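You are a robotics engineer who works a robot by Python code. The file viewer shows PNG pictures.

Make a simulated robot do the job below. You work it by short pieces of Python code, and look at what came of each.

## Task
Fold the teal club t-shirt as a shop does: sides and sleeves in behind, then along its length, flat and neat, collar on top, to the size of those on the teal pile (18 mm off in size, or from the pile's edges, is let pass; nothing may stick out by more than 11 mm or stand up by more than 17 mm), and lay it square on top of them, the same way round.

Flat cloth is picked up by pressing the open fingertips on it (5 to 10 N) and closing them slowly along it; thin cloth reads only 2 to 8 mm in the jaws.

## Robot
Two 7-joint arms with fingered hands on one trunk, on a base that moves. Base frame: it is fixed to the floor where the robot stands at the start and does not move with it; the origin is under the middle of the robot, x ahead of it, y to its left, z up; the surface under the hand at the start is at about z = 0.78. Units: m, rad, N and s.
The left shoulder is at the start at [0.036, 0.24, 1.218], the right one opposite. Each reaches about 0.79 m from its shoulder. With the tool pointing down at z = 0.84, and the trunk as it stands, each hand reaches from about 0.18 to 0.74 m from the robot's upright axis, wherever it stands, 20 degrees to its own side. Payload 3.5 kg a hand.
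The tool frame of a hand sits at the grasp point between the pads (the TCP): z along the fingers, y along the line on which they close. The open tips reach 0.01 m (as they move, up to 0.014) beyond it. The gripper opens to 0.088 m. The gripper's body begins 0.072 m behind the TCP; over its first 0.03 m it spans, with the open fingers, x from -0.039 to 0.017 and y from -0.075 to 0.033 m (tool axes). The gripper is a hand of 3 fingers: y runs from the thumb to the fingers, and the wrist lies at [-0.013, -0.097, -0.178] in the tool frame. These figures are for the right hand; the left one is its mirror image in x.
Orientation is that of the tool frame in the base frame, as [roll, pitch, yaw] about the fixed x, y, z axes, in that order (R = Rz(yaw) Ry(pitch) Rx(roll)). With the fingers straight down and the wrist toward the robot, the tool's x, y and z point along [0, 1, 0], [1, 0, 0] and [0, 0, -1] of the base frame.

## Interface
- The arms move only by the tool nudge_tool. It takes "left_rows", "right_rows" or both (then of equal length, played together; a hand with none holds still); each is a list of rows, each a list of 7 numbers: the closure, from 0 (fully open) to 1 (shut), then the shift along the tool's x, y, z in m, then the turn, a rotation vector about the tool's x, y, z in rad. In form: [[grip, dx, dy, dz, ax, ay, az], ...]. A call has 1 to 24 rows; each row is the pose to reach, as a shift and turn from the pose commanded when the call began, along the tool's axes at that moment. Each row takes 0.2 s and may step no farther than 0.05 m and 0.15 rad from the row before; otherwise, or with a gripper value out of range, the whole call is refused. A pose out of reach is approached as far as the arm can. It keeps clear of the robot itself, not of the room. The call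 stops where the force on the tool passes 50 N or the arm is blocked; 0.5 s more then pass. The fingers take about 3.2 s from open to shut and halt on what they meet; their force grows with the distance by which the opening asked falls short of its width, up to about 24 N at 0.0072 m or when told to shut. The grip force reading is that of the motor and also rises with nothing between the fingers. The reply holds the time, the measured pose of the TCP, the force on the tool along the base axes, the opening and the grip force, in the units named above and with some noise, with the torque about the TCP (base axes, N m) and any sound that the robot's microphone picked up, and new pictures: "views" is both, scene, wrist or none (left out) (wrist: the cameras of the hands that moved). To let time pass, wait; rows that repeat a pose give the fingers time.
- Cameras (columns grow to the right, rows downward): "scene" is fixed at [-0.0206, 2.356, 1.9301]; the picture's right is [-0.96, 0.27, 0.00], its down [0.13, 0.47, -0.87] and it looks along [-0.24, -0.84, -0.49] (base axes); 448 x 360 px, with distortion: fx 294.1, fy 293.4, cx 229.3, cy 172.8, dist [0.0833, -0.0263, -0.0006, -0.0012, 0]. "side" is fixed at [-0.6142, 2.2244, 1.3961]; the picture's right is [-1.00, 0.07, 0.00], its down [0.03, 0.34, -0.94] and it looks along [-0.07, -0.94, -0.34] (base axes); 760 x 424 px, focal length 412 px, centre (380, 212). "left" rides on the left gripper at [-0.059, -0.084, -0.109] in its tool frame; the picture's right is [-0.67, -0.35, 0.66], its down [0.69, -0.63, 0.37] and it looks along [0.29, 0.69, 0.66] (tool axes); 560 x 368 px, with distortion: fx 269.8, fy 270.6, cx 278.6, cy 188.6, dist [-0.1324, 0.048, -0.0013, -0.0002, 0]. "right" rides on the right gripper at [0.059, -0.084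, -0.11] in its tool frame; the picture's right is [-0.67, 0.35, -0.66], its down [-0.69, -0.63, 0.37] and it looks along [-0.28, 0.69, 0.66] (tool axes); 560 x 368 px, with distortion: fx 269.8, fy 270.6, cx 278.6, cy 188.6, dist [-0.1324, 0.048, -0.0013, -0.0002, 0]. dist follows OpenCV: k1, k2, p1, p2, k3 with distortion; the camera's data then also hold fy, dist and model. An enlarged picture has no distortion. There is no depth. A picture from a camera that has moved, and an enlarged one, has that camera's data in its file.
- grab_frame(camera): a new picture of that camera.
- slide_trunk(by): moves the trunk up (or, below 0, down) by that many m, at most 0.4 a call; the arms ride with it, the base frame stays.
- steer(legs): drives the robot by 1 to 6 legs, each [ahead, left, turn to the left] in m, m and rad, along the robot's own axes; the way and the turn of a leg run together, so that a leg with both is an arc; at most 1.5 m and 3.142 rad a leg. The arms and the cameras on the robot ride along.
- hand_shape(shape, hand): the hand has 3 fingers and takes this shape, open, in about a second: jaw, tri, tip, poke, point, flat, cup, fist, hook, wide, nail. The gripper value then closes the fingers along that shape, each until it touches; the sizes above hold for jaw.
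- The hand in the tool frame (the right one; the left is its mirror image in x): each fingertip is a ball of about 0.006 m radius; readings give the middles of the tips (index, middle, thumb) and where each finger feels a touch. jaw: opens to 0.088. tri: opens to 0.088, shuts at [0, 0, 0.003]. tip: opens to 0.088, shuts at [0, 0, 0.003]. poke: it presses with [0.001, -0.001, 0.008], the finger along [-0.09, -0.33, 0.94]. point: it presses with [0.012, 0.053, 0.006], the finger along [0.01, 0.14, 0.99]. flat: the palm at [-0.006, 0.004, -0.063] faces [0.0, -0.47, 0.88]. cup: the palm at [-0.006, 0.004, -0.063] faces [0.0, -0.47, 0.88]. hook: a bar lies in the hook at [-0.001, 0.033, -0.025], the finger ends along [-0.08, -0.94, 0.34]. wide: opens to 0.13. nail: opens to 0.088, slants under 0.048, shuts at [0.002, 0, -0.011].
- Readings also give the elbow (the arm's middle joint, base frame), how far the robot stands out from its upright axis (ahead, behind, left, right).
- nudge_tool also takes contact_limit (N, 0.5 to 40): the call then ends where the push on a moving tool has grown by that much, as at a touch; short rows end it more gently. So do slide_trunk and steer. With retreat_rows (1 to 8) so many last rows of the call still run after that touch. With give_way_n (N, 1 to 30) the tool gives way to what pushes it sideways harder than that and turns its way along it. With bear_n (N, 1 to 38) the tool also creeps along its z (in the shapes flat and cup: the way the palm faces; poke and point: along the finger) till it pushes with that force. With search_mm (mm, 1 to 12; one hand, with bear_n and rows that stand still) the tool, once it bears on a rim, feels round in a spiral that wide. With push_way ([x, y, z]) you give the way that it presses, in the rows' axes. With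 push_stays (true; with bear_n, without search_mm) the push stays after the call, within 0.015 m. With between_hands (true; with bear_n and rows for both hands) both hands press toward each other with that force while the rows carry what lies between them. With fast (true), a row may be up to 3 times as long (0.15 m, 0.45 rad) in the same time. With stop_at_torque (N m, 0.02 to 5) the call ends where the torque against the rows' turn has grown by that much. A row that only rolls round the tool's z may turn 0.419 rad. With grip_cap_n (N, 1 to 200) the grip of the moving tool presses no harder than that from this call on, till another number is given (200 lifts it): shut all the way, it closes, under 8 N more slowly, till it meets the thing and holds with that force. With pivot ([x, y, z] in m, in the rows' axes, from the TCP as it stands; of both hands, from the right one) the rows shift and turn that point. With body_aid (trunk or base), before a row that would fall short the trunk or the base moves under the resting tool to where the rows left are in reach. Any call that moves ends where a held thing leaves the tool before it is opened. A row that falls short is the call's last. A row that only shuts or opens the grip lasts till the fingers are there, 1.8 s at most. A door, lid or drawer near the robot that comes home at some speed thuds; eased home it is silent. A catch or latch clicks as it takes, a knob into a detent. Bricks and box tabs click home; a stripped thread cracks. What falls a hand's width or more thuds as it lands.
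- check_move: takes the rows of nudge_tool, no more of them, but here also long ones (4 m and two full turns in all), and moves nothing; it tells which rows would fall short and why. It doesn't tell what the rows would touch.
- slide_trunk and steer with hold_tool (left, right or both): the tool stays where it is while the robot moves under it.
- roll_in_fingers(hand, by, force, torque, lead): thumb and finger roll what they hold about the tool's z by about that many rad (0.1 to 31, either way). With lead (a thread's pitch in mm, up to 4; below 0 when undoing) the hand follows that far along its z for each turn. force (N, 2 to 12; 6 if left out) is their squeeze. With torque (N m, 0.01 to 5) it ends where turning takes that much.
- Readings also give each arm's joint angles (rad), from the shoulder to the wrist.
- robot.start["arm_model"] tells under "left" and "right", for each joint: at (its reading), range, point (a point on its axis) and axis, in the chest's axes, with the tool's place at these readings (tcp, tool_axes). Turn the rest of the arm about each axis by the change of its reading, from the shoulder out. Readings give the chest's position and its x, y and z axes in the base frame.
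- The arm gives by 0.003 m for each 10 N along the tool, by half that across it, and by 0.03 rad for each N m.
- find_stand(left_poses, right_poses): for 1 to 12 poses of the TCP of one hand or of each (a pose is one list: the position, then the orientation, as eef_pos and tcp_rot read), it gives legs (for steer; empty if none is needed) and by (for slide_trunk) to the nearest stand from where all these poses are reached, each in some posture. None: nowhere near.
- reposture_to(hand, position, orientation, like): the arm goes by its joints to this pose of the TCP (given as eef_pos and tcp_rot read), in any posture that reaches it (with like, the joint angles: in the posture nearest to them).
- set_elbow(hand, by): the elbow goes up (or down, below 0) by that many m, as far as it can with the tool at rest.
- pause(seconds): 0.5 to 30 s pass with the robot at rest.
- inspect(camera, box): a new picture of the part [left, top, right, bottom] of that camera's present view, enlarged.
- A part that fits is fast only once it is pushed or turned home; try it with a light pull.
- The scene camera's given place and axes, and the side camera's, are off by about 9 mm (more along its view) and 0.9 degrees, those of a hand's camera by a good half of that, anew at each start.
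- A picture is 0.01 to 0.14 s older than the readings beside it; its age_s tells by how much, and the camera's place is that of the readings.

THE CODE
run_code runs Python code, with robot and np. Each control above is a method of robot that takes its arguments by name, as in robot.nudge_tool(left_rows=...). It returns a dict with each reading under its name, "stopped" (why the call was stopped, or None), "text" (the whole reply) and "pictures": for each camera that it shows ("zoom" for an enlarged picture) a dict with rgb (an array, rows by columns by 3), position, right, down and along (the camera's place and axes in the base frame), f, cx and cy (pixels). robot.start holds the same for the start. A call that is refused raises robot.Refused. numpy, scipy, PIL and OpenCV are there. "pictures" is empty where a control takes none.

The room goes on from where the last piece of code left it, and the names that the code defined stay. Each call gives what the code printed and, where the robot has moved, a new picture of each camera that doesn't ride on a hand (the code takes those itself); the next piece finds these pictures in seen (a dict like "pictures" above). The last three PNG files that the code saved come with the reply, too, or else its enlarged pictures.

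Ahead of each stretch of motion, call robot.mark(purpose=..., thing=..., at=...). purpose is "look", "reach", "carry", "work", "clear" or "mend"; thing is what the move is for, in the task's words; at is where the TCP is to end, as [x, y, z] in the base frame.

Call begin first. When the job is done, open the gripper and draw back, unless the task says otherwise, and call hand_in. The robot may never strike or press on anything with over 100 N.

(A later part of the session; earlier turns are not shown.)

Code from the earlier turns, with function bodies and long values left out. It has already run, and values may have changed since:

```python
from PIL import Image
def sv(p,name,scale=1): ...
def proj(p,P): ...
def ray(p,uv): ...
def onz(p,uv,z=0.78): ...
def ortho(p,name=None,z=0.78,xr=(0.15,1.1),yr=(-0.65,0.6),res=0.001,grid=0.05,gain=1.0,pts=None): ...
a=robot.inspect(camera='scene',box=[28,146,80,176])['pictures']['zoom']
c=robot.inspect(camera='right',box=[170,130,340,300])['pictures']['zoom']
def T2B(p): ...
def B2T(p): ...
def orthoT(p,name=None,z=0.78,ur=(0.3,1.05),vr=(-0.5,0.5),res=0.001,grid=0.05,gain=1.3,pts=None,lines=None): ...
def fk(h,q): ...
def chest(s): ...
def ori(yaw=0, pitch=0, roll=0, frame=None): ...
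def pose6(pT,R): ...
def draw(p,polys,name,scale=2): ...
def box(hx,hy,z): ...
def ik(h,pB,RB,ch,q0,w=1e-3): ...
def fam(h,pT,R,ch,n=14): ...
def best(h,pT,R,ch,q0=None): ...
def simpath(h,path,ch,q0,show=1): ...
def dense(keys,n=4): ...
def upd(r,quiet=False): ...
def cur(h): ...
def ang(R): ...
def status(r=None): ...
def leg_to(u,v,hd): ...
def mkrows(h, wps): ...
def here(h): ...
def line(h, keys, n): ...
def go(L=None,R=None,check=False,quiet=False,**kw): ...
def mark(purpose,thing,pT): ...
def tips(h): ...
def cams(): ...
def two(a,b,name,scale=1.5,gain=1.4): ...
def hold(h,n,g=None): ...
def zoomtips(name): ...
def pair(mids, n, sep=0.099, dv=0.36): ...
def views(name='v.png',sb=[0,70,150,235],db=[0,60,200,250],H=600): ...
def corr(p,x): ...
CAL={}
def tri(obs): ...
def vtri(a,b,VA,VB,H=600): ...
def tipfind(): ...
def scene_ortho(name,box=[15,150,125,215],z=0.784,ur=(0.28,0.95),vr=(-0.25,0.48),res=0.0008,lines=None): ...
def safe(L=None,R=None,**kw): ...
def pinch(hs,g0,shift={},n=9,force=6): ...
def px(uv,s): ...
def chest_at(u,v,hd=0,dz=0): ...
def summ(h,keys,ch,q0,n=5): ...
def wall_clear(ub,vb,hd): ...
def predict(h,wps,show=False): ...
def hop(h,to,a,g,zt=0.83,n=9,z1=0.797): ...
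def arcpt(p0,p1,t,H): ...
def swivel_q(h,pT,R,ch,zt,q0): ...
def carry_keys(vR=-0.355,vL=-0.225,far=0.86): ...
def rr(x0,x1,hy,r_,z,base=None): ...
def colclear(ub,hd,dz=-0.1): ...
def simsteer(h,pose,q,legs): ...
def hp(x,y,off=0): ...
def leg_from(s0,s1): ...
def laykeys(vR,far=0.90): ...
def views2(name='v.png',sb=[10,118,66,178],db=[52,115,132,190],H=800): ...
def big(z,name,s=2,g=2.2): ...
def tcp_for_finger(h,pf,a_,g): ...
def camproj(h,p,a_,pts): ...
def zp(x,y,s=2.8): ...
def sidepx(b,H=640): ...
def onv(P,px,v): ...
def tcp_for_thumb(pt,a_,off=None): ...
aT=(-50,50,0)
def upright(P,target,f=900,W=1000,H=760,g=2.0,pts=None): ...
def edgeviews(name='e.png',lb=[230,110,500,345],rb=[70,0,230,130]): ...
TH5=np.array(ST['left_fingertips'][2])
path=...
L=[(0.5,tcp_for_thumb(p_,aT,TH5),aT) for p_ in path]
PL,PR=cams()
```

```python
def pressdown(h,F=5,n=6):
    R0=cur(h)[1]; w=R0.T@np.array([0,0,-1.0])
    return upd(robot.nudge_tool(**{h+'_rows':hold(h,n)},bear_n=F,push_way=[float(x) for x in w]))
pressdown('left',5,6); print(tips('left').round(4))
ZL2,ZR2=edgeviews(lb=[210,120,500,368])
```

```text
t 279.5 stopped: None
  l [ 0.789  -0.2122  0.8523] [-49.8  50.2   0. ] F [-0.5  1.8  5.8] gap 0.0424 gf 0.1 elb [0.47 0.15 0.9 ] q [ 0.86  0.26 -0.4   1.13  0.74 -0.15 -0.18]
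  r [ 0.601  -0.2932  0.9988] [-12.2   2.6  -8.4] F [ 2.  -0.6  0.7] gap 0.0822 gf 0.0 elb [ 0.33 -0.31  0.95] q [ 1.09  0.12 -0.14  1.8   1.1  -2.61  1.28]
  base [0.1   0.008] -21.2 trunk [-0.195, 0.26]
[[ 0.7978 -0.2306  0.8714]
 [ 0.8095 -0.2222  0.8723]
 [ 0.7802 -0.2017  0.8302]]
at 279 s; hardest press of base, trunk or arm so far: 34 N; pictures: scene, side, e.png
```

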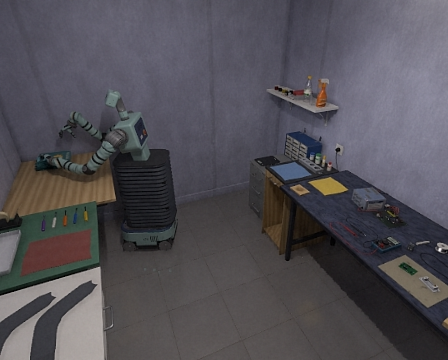

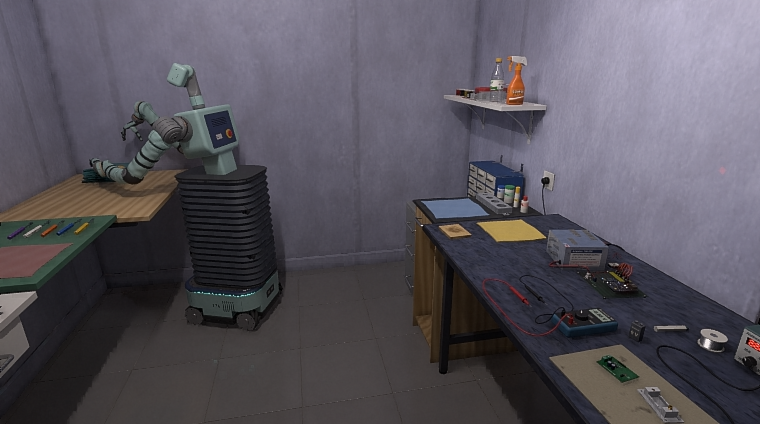

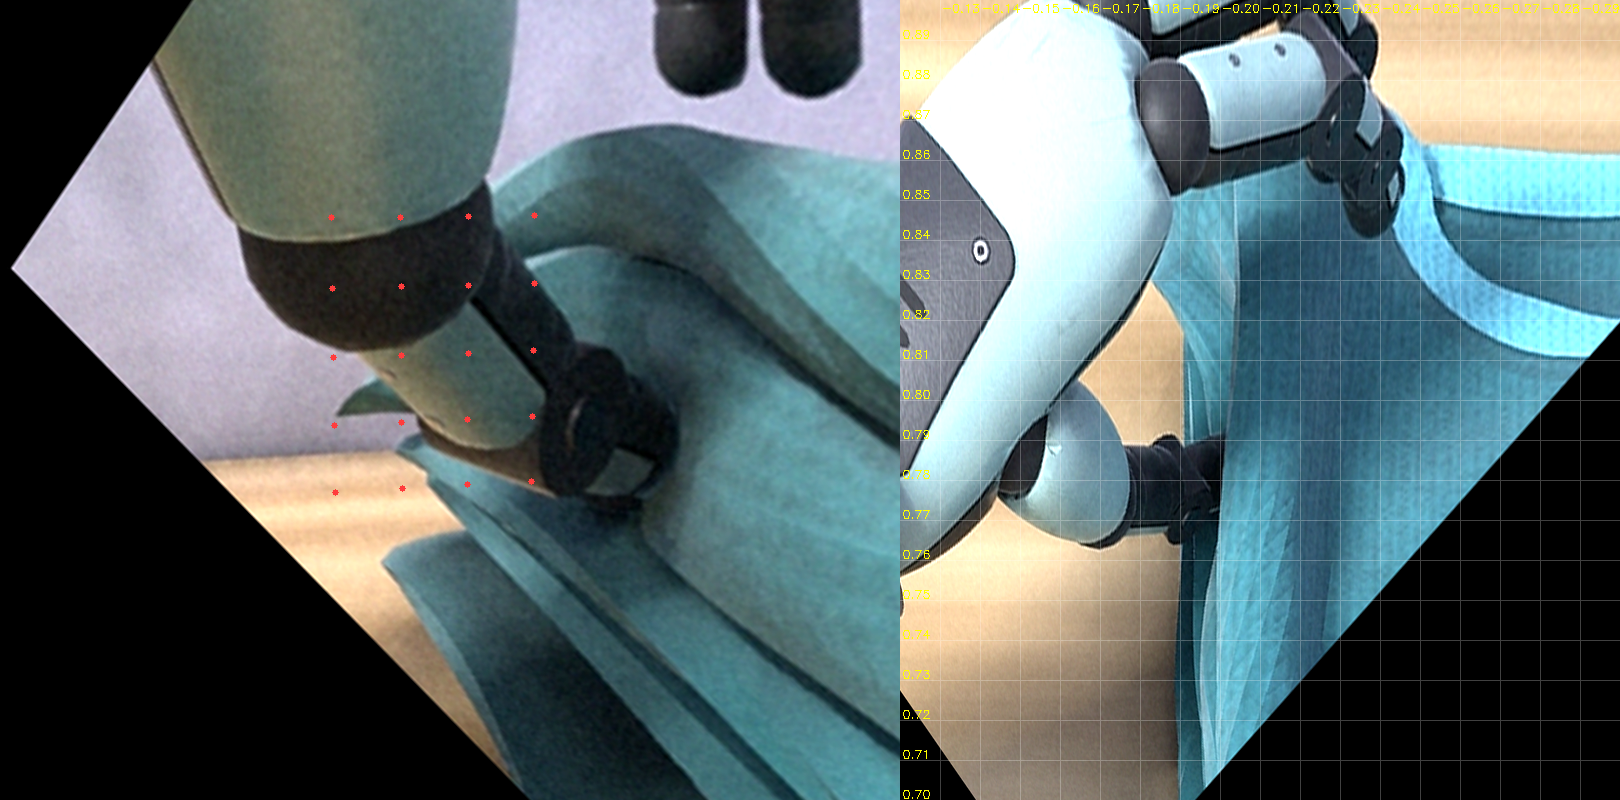

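```python
path=[(0.781,-0.198,0.834),(0.783,-0.188,0.835),(0.792,-0.176,0.833),(0.808,-0.166,0.829),(0.824,-0.163,0.825),(0.834,-0.164,0.823)]
L=[(0.5,tcp_for_thumb(p_,aT,TH5),aT) for p_ in path]
safe(L,None); print(tips('left').round(4))
ZL2,ZR2=edgeviews(lb=[230,100,540,368])
PL,PR=cams(); two(PL,PR,'h.png',gain=1.7)
VA,VB=views2(H=640,sb=[26,140,74,178],db=[70,148,146,188])
```

```text
t 281.8 stopped: None
  l [ 0.8446 -0.1773  0.8454] [-50.8  49.9   0.5] F [ 1.1 -1.   0.1] gap 0.0446 gf 0.1 elb [0.53 0.18 0.97] q [ 1.1   0.51 -0.92  0.88  0.93  0.2   0.02]
  r [ 0.602  -0.2936  0.9983] [-12.2   2.5  -8.4] F [ 1.7 -0.4  0.6] gap 0.0822 gf 0.0 elb [ 0.33 -0.31  0.95] q [ 1.09  0.12 -0.14  1.8   1.1  -2.62  1.29]
  base [0.1   0.008] -21.2 trunk [-0.195, 0.26]
[[ 0.8531 -0.1959  0.8644]
 [ 0.8649 -0.1876  0.8653]
 [ 0.8341 -0.1643  0.8206]]
(640, 1948, 3) (358, 448, 3) (424, 760, 3)
at 282 s; hardest press of base, trunk or arm so far: 34 N; pictures: scene, side, e.png, h.png, v.png
```

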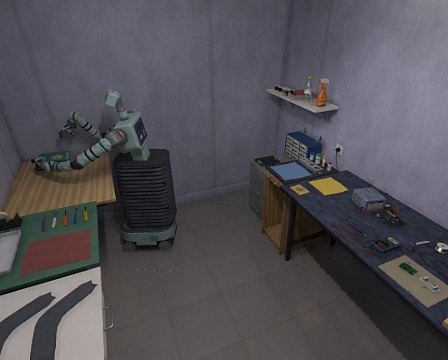

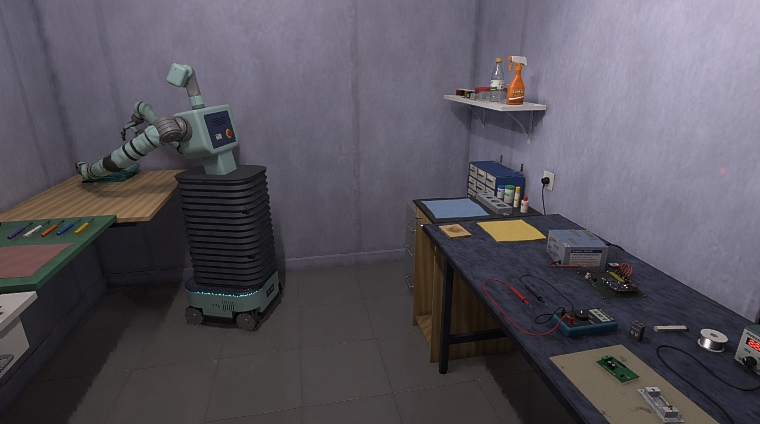

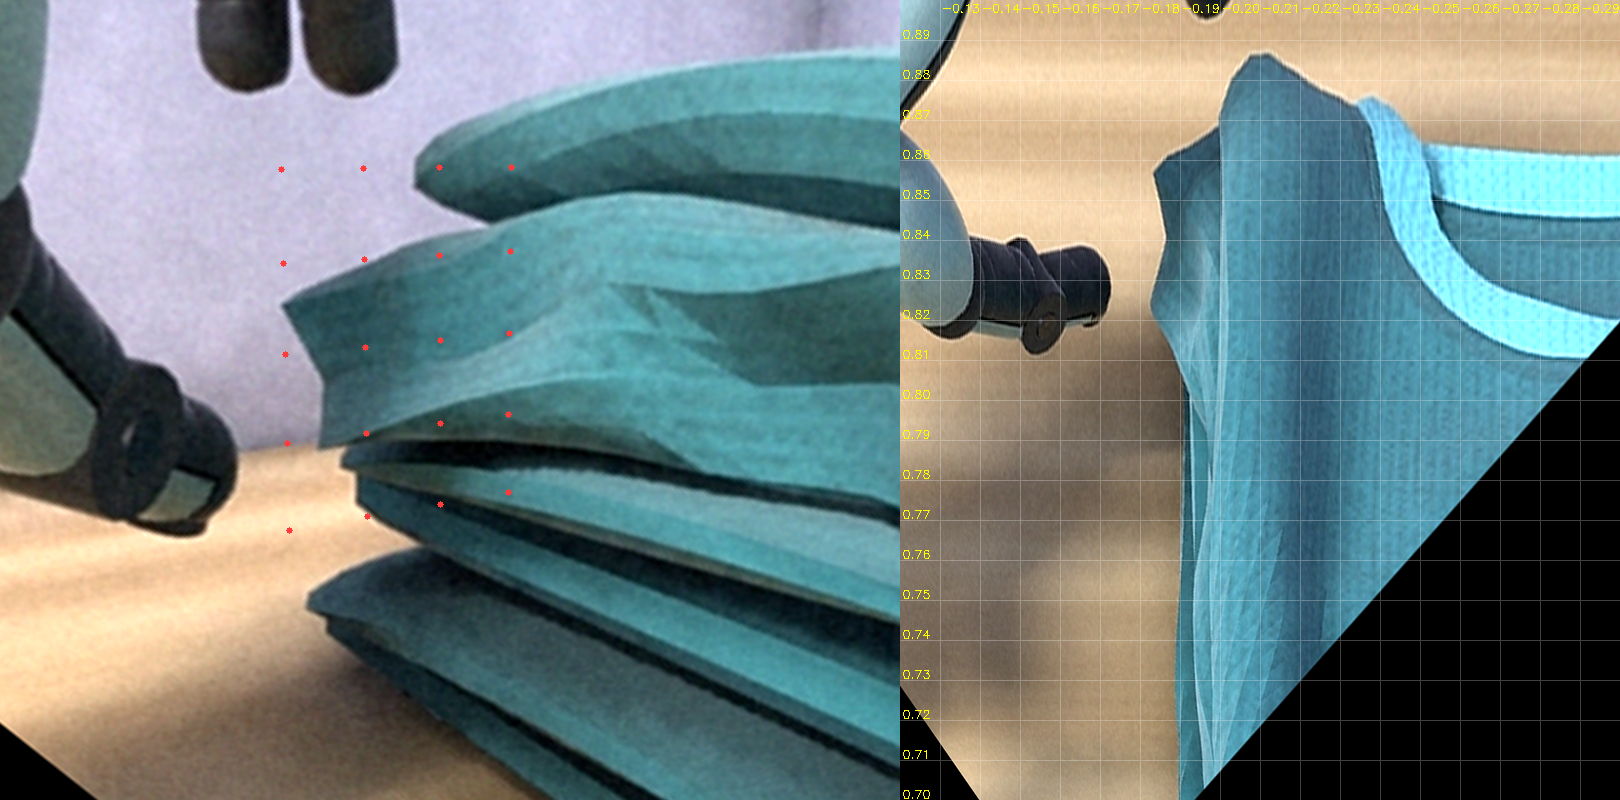

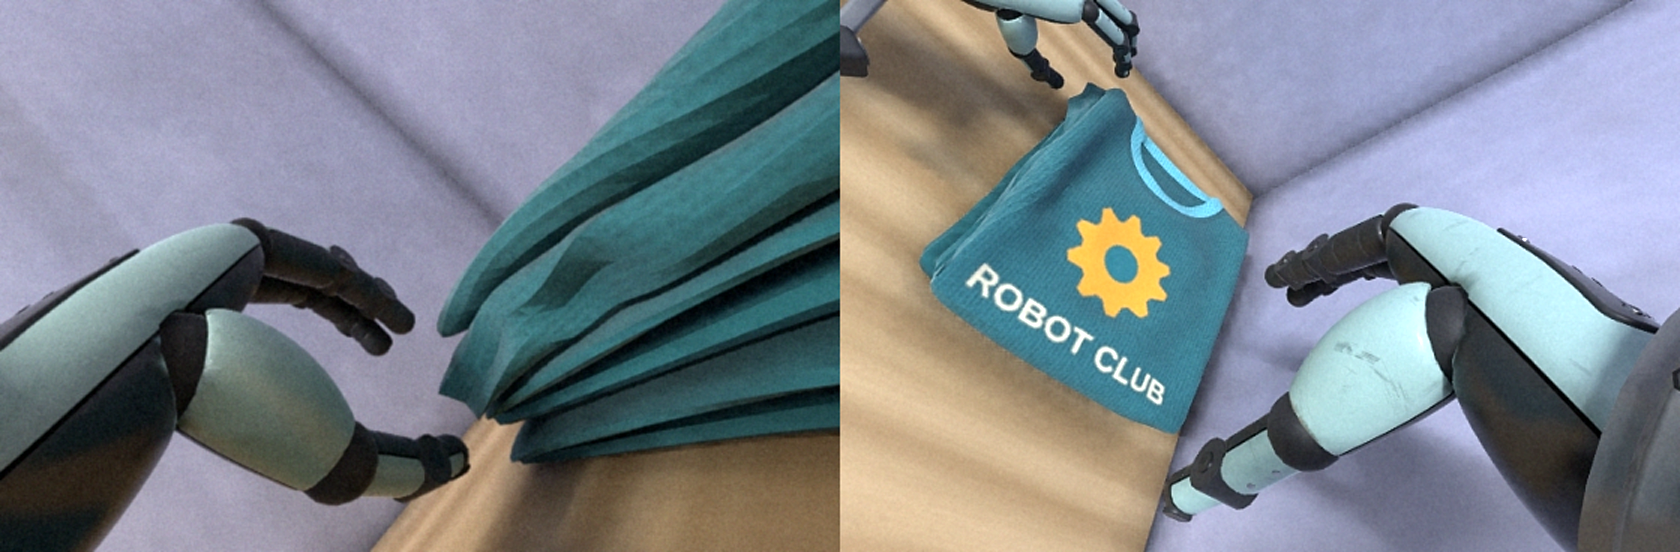

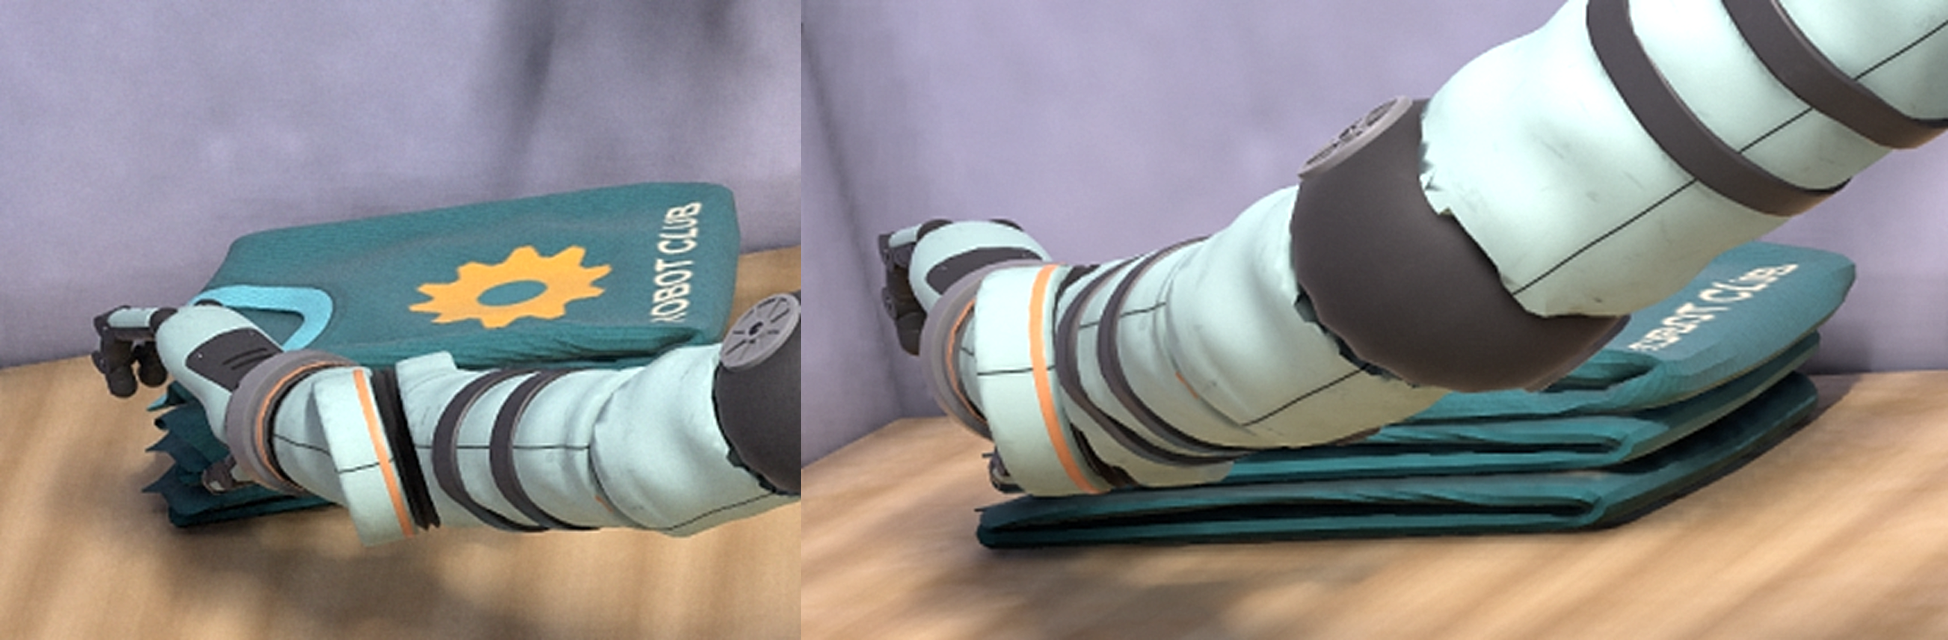

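```python
import os,glob
print([(f_,int(os.path.getmtime(f_))%100000) for f_ in sorted(glob.glob('*.png'),key=os.path.getmtime)])
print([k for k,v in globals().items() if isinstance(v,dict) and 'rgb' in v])
for k in('a','b','c','f'):
    P=globals()[k]
    if isinstance(P,dict) and 'rgb' in P: print(k,B2T(P['position']).round(2),P['f'])
P=robot.start['pictures']['scene']
try:
    orthoT(corr(a,CAL['scene']),'o.png',z=0.783,ur=(0.28,1.0),vr=(-0.45,0.48),res=0.001,gain=1.5)
except Exception as e: print(e)
```

```text
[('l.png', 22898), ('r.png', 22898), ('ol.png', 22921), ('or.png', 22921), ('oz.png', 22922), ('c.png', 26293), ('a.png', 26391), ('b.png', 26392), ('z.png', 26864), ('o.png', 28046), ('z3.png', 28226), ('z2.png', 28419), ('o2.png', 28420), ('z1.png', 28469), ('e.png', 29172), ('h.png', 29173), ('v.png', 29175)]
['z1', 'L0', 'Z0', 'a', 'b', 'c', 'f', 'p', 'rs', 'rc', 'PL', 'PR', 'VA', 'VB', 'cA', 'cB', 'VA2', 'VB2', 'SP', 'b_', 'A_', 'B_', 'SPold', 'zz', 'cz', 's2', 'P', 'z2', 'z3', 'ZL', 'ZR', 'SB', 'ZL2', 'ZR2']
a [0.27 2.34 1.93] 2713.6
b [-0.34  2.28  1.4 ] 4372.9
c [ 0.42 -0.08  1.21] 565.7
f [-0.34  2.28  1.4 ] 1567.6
at 282 s; hardest press of base, trunk or arm so far: 34 N; pictures: o.png
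```

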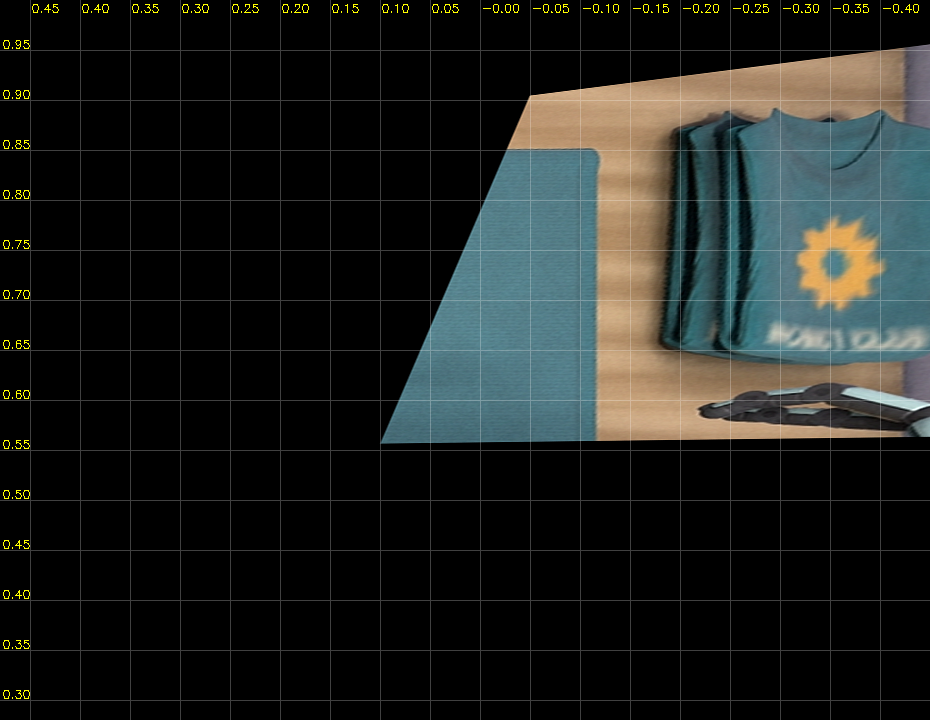

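```python
ims=[]
A=orthoT(corr(robot.start['pictures']['scene'],CAL['scene']),None,z=0.783,ur=(0.28,1.0),vr=(-0.25,0.48),res=0.001,gain=1.5)
ims.append(A)
for k in('SPold','SP'):
    P=globals()[k]; print(k,B2T(P['position']).round(3),P['f'])
    ims.append(orthoT(P,None,z=0.785,ur=(0.28,1.0),vr=(-0.15,0.45),res=0.001,gain=1.5))
Image.fromarray(np.concatenate(ims,1)).save('o.png')
A=orthoT(c,None,z=0.815,ur=(0.58,0.92),vr=(-0.45,-0.13),res=0.00035,grid=0.02,gain=1.6); Image.fromarray(A).save('o2.png')
```

```text
SPold [0.27  2.355 1.935] 1744.5
SP [0.27  2.355 1.935] 1990.0
at 282 s; hardest press of base, trunk or arm so far: 34 N; pictures: o.png, o2.png
```

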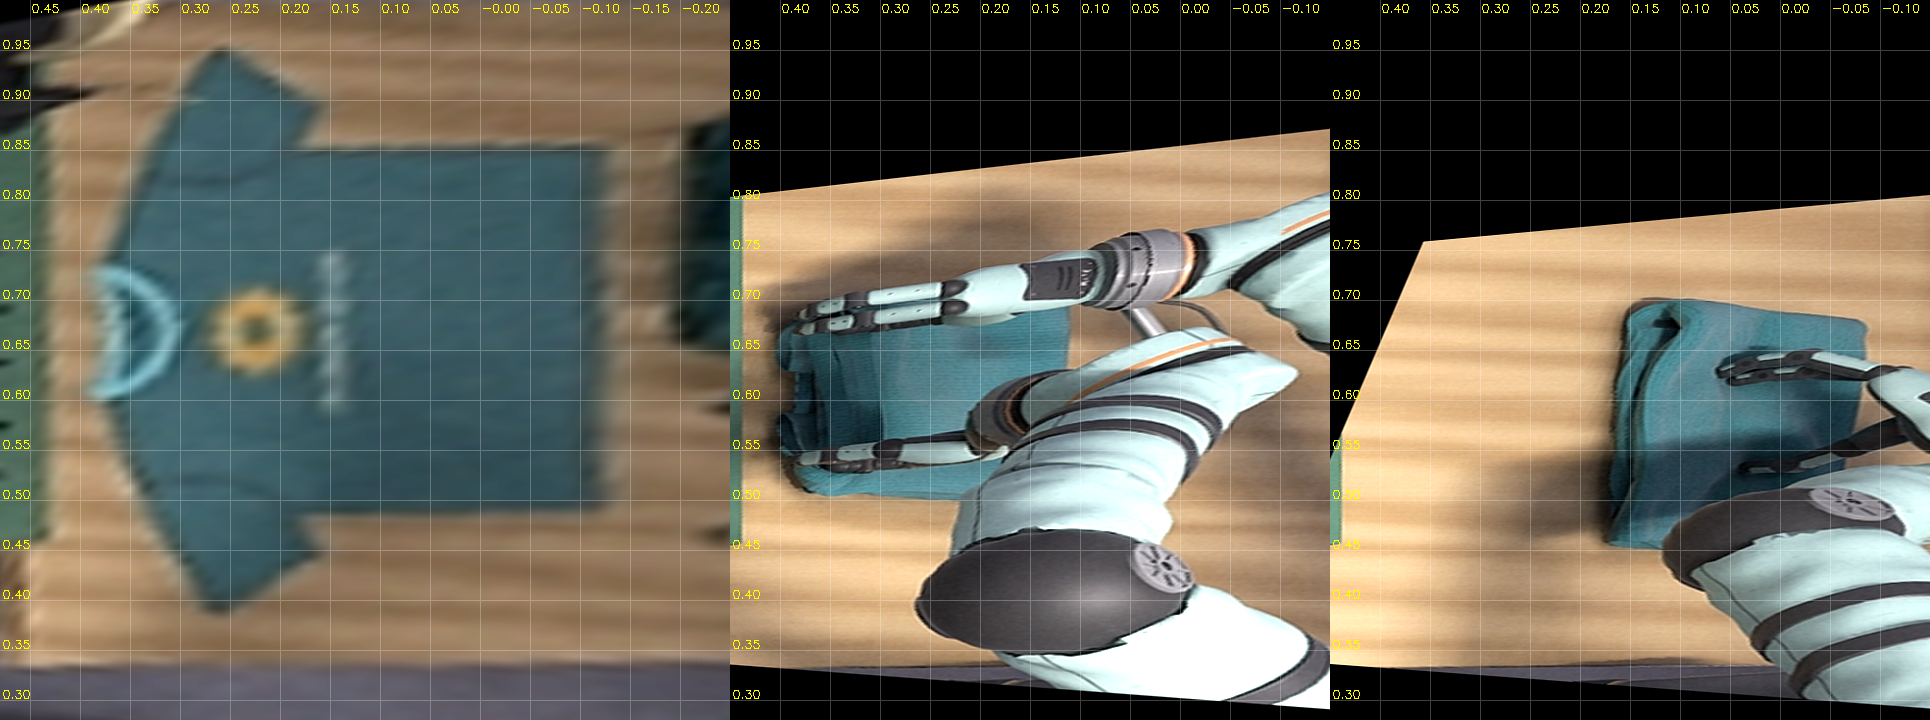

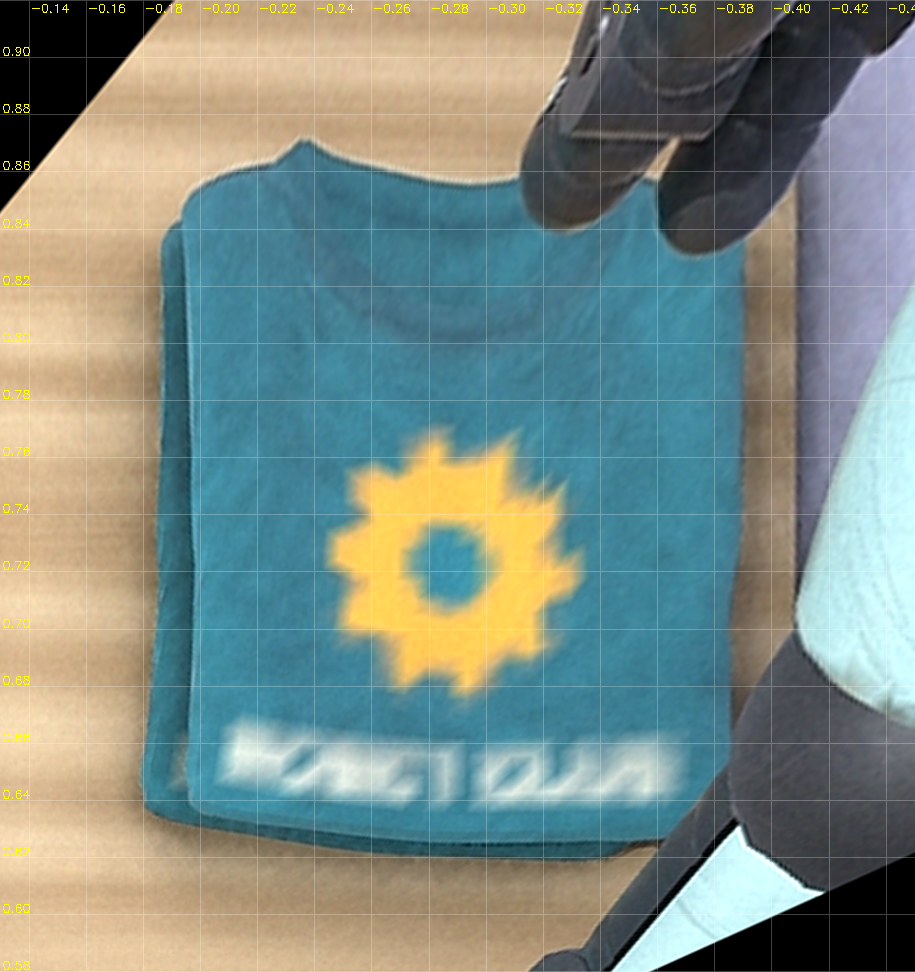

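```python
aT2=(-47,50,0)
path=[(0.837,-0.165,0.833),(0.841,-0.169,0.844),(0.844,-0.178,0.848),(0.844,-0.187,0.846),(0.844,-0.193,0.842),(0.844,-0.197,0.838),(0.844,-0.200,0.835)]
L=[(0.5,tcp_for_thumb(p_,aT2,TH5),aT2) for p_ in path]
Lfull=L+[(0.5,tcp_for_thumb((0.844,v_,0.832),aT2,TH5),aT2) for v_ in(-0.21,-0.22,-0.235)]
predict('left',Lfull); go(Lfull,None,check=True)
safe(L,None); print(tips('left').round(4))
ZL2,ZR2=edgeviews(lb=[210,120,500,368])
```

```text
pred left err 0.0 elbow zmin 0.95 v 0.07 0.17 end [0.51 0.07 1.  ] [ 1.31  0.22 -1.    0.38  0.81  0.32  0.17]
every row is in reach
left fingertips at the last pose, as now bent (base frame): [[0.89, -0.157, 0.876], [0.899, -0.146, 0.877], [0.865, -0.13, 0.833]]
t 283.7 stopped: None
  l [ 0.8542 -0.2124  0.8597] [-47.   50.   -0.1] F [ 1.  -0.2  0.9] gap 0.0446 gf 0.1 elb [0.52 0.13 0.97] q [ 1.15  0.37 -0.77  0.74  0.94  0.14 -0.1 ]
  r [ 0.6019 -0.2937  0.9983] [-12.2   2.5  -8.3] F [ 1.6 -0.5  0.4] gap 0.0822 gf 0.1 elb [ 0.33 -0.31  0.95] q [ 1.09  0.12 -0.14  1.8   1.1  -2.62  1.29]
  base [0.1   0.008] -21.2 trunk [-0.195, 0.26]
[[ 0.8638 -0.2304  0.8788]
 [ 0.8752 -0.2214  0.8796]
 [ 0.8428 -0.2002  0.8349]]
at 284 s; hardest press of base, trunk or arm so far: 34 N; pictures: scene, side, e.png
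```

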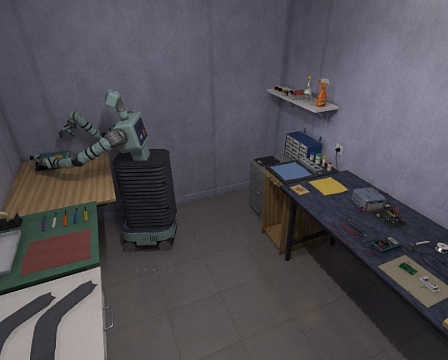

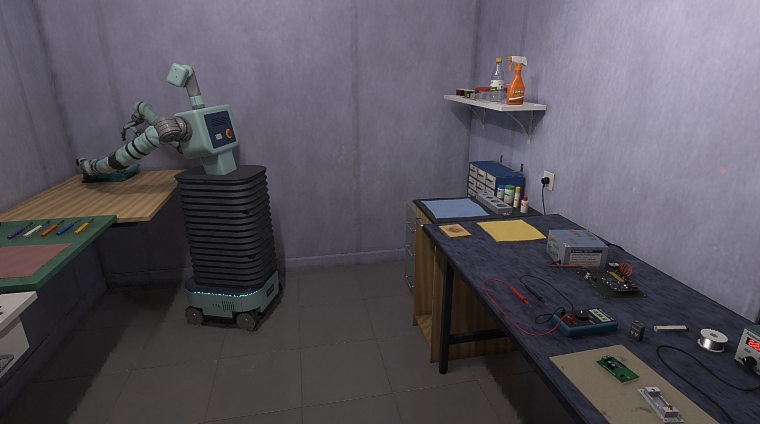

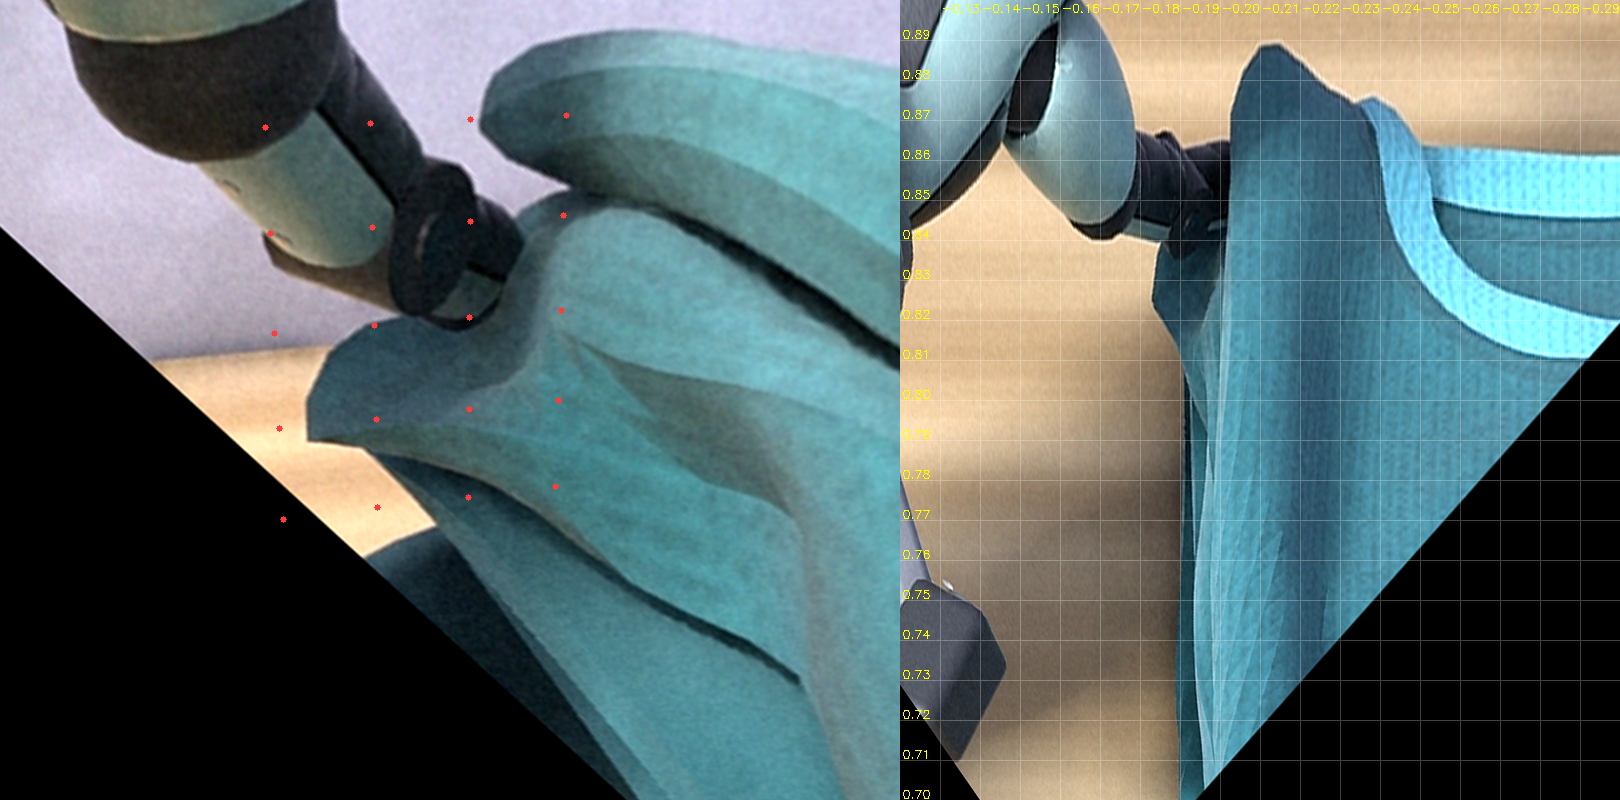

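```python
path=[(0.843,-0.203,0.8325),(0.843,-0.207,0.8315),(0.843,-0.212,0.8315),(0.843,-0.217,0.8315),(0.843,-0.222,0.8315),(0.843,-0.227,0.8315),(0.843,-0.231,0.8315)]
L=[(0.5,tcp_for_thumb(p_,aT2,TH5),aT2) for p_ in path]
safe(L,None); print(tips('left').round(4))
ZL2,ZR2=edgeviews(lb=[190,120,500,368])
PL,PR=cams(); two(PL,PR,'h.png',gain=1.7)
```

```text
t 285.4 stopped: None
  l [ 0.8533 -0.2423  0.8563] [-46.6  49.9  -0.1] F [0.1 2.1 1.7] gap 0.0438 gf 0.1 elb [0.52 0.09 0.99] q [ 1.26  0.26 -0.9   0.51  0.91  0.24 -0.  ]
  r [ 0.6017 -0.2937  0.9984] [-12.2   2.5  -8.3] F [ 1.6 -0.4  0.4] gap 0.0822 gf 0.1 elb [ 0.33 -0.31  0.95] q [ 1.09  0.12 -0.14  1.8   1.1  -2.62  1.29]
  base [0.1   0.008] -21.2 trunk [-0.195, 0.26]
[[ 0.8631 -0.2603  0.8753]
 [ 0.8744 -0.2512  0.8762]
 [ 0.8406 -0.2295  0.8325]]
at 285 s; hardest press of base, trunk or arm so far: 34 N; pictures: scene, side, e.png, h.png
```

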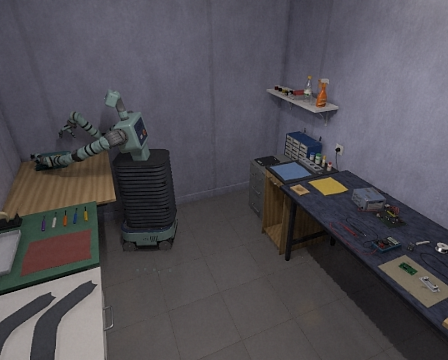

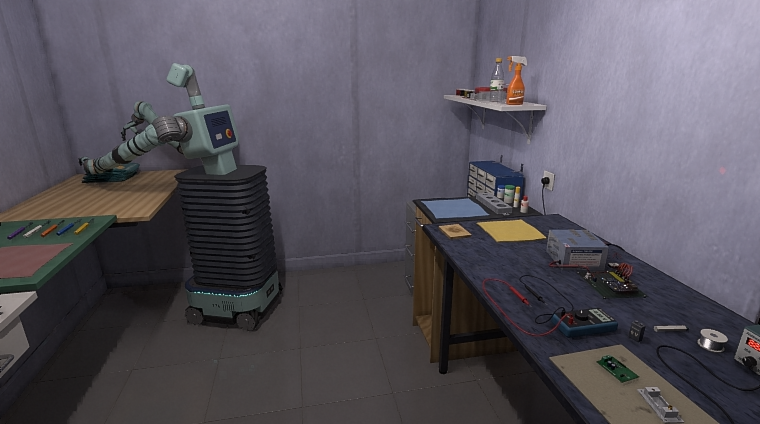

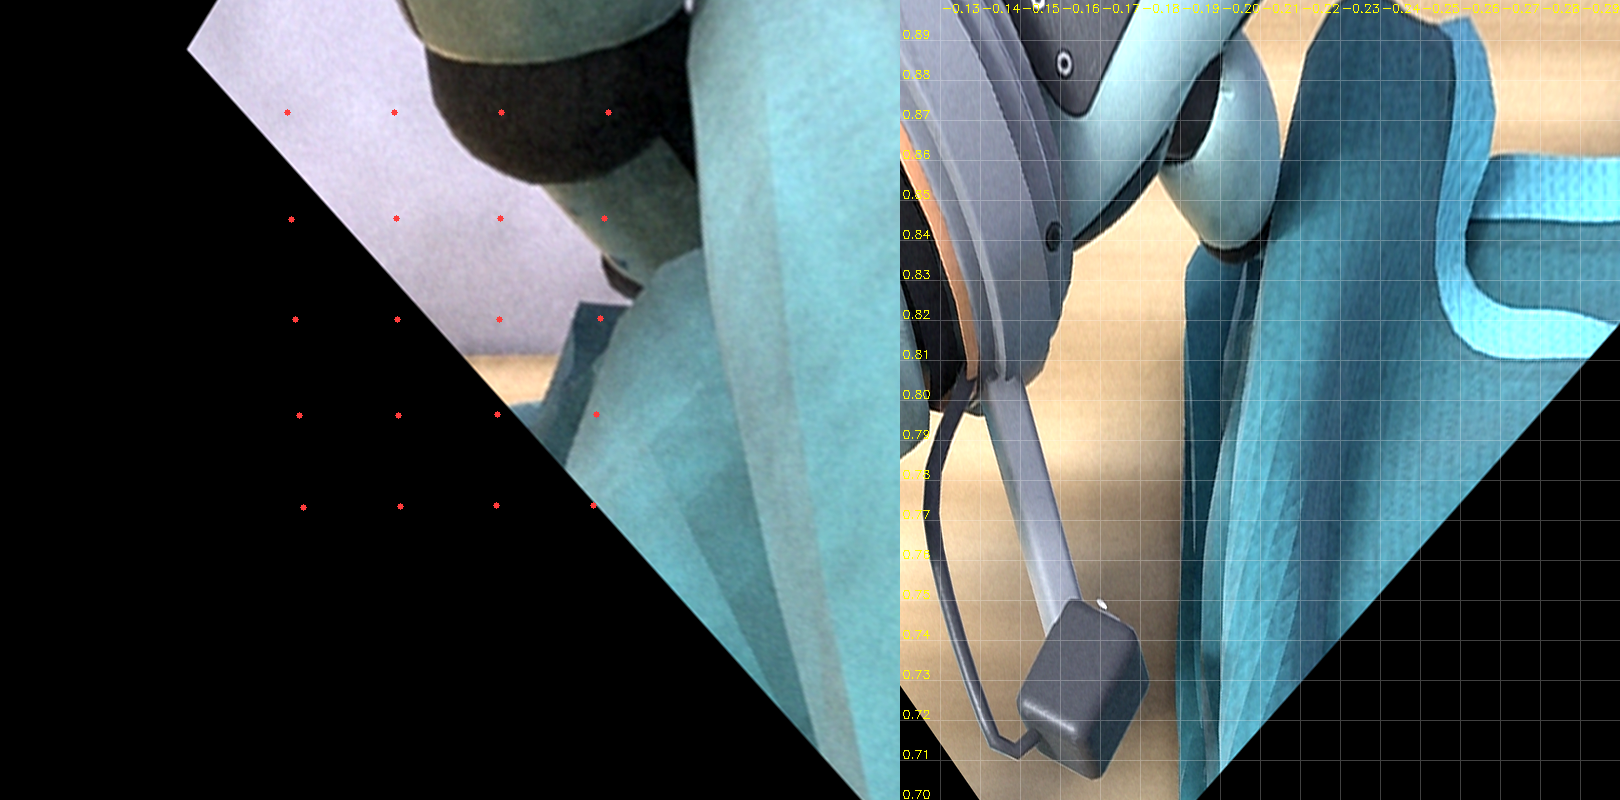

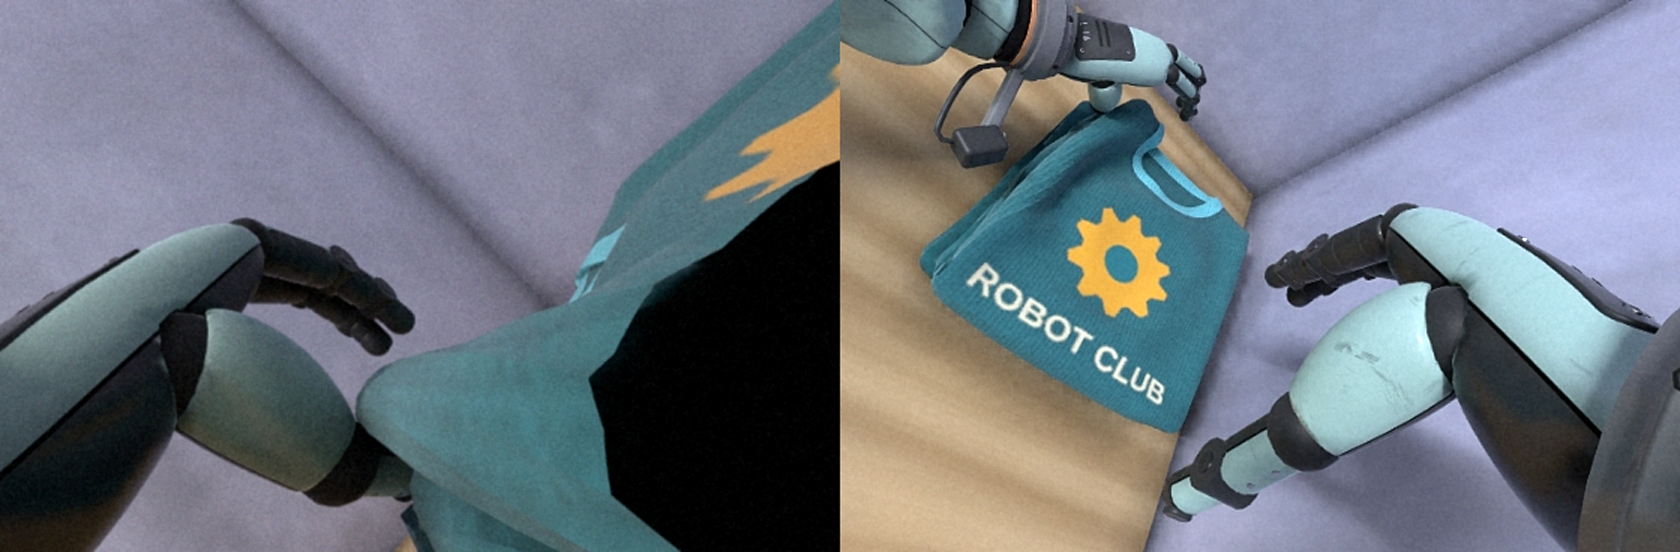

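```python
path=[(0.842,-0.231,0.836),(0.841,-0.225,0.839),(0.840,-0.218,0.839),(0.839,-0.213,0.837),(0.839,-0.212,0.833)]
L=[(0.5,tcp_for_thumb(p_,aT2,TH5),aT2) for p_ in path]
safe(L,None,quiet=True)
pressdown('left',6,5); print(tips('left').round(4))
ZL2,ZR2=edgeviews(lb=[190,120,500,368])
PL,PR=cams(); two(PL,PR,'h.png',gain=1.7)
```

```text
t 288.8 stopped: None
  l [ 0.8478 -0.223   0.8531] [-47.3  50.3   0.1] F [-1.3  1.   5. ] gap 0.0427 gf 0.1 elb [0.52 0.12 0.97] q [ 1.16  0.33 -0.79  0.69  0.92  0.18 -0.1 ]
  r [ 0.6013 -0.2936  0.9986] [-12.2   2.6  -8.4] F [ 1.5 -0.6  0.3] gap 0.0822 gf 0.0 elb [ 0.33 -0.31  0.95] q [ 1.09  0.12 -0.14  1.8   1.1  -2.62  1.28]
  base [0.1   0.008] -21.2 trunk [-0.195, 0.26]
[[ 0.8574 -0.241   0.8722]
 [ 0.8687 -0.232   0.8731]
 [ 0.8375 -0.2118  0.8313]]
at 289 s; hardest press of base, trunk or arm so far: 34 N; pictures: scene, side, e.png, h.png
```

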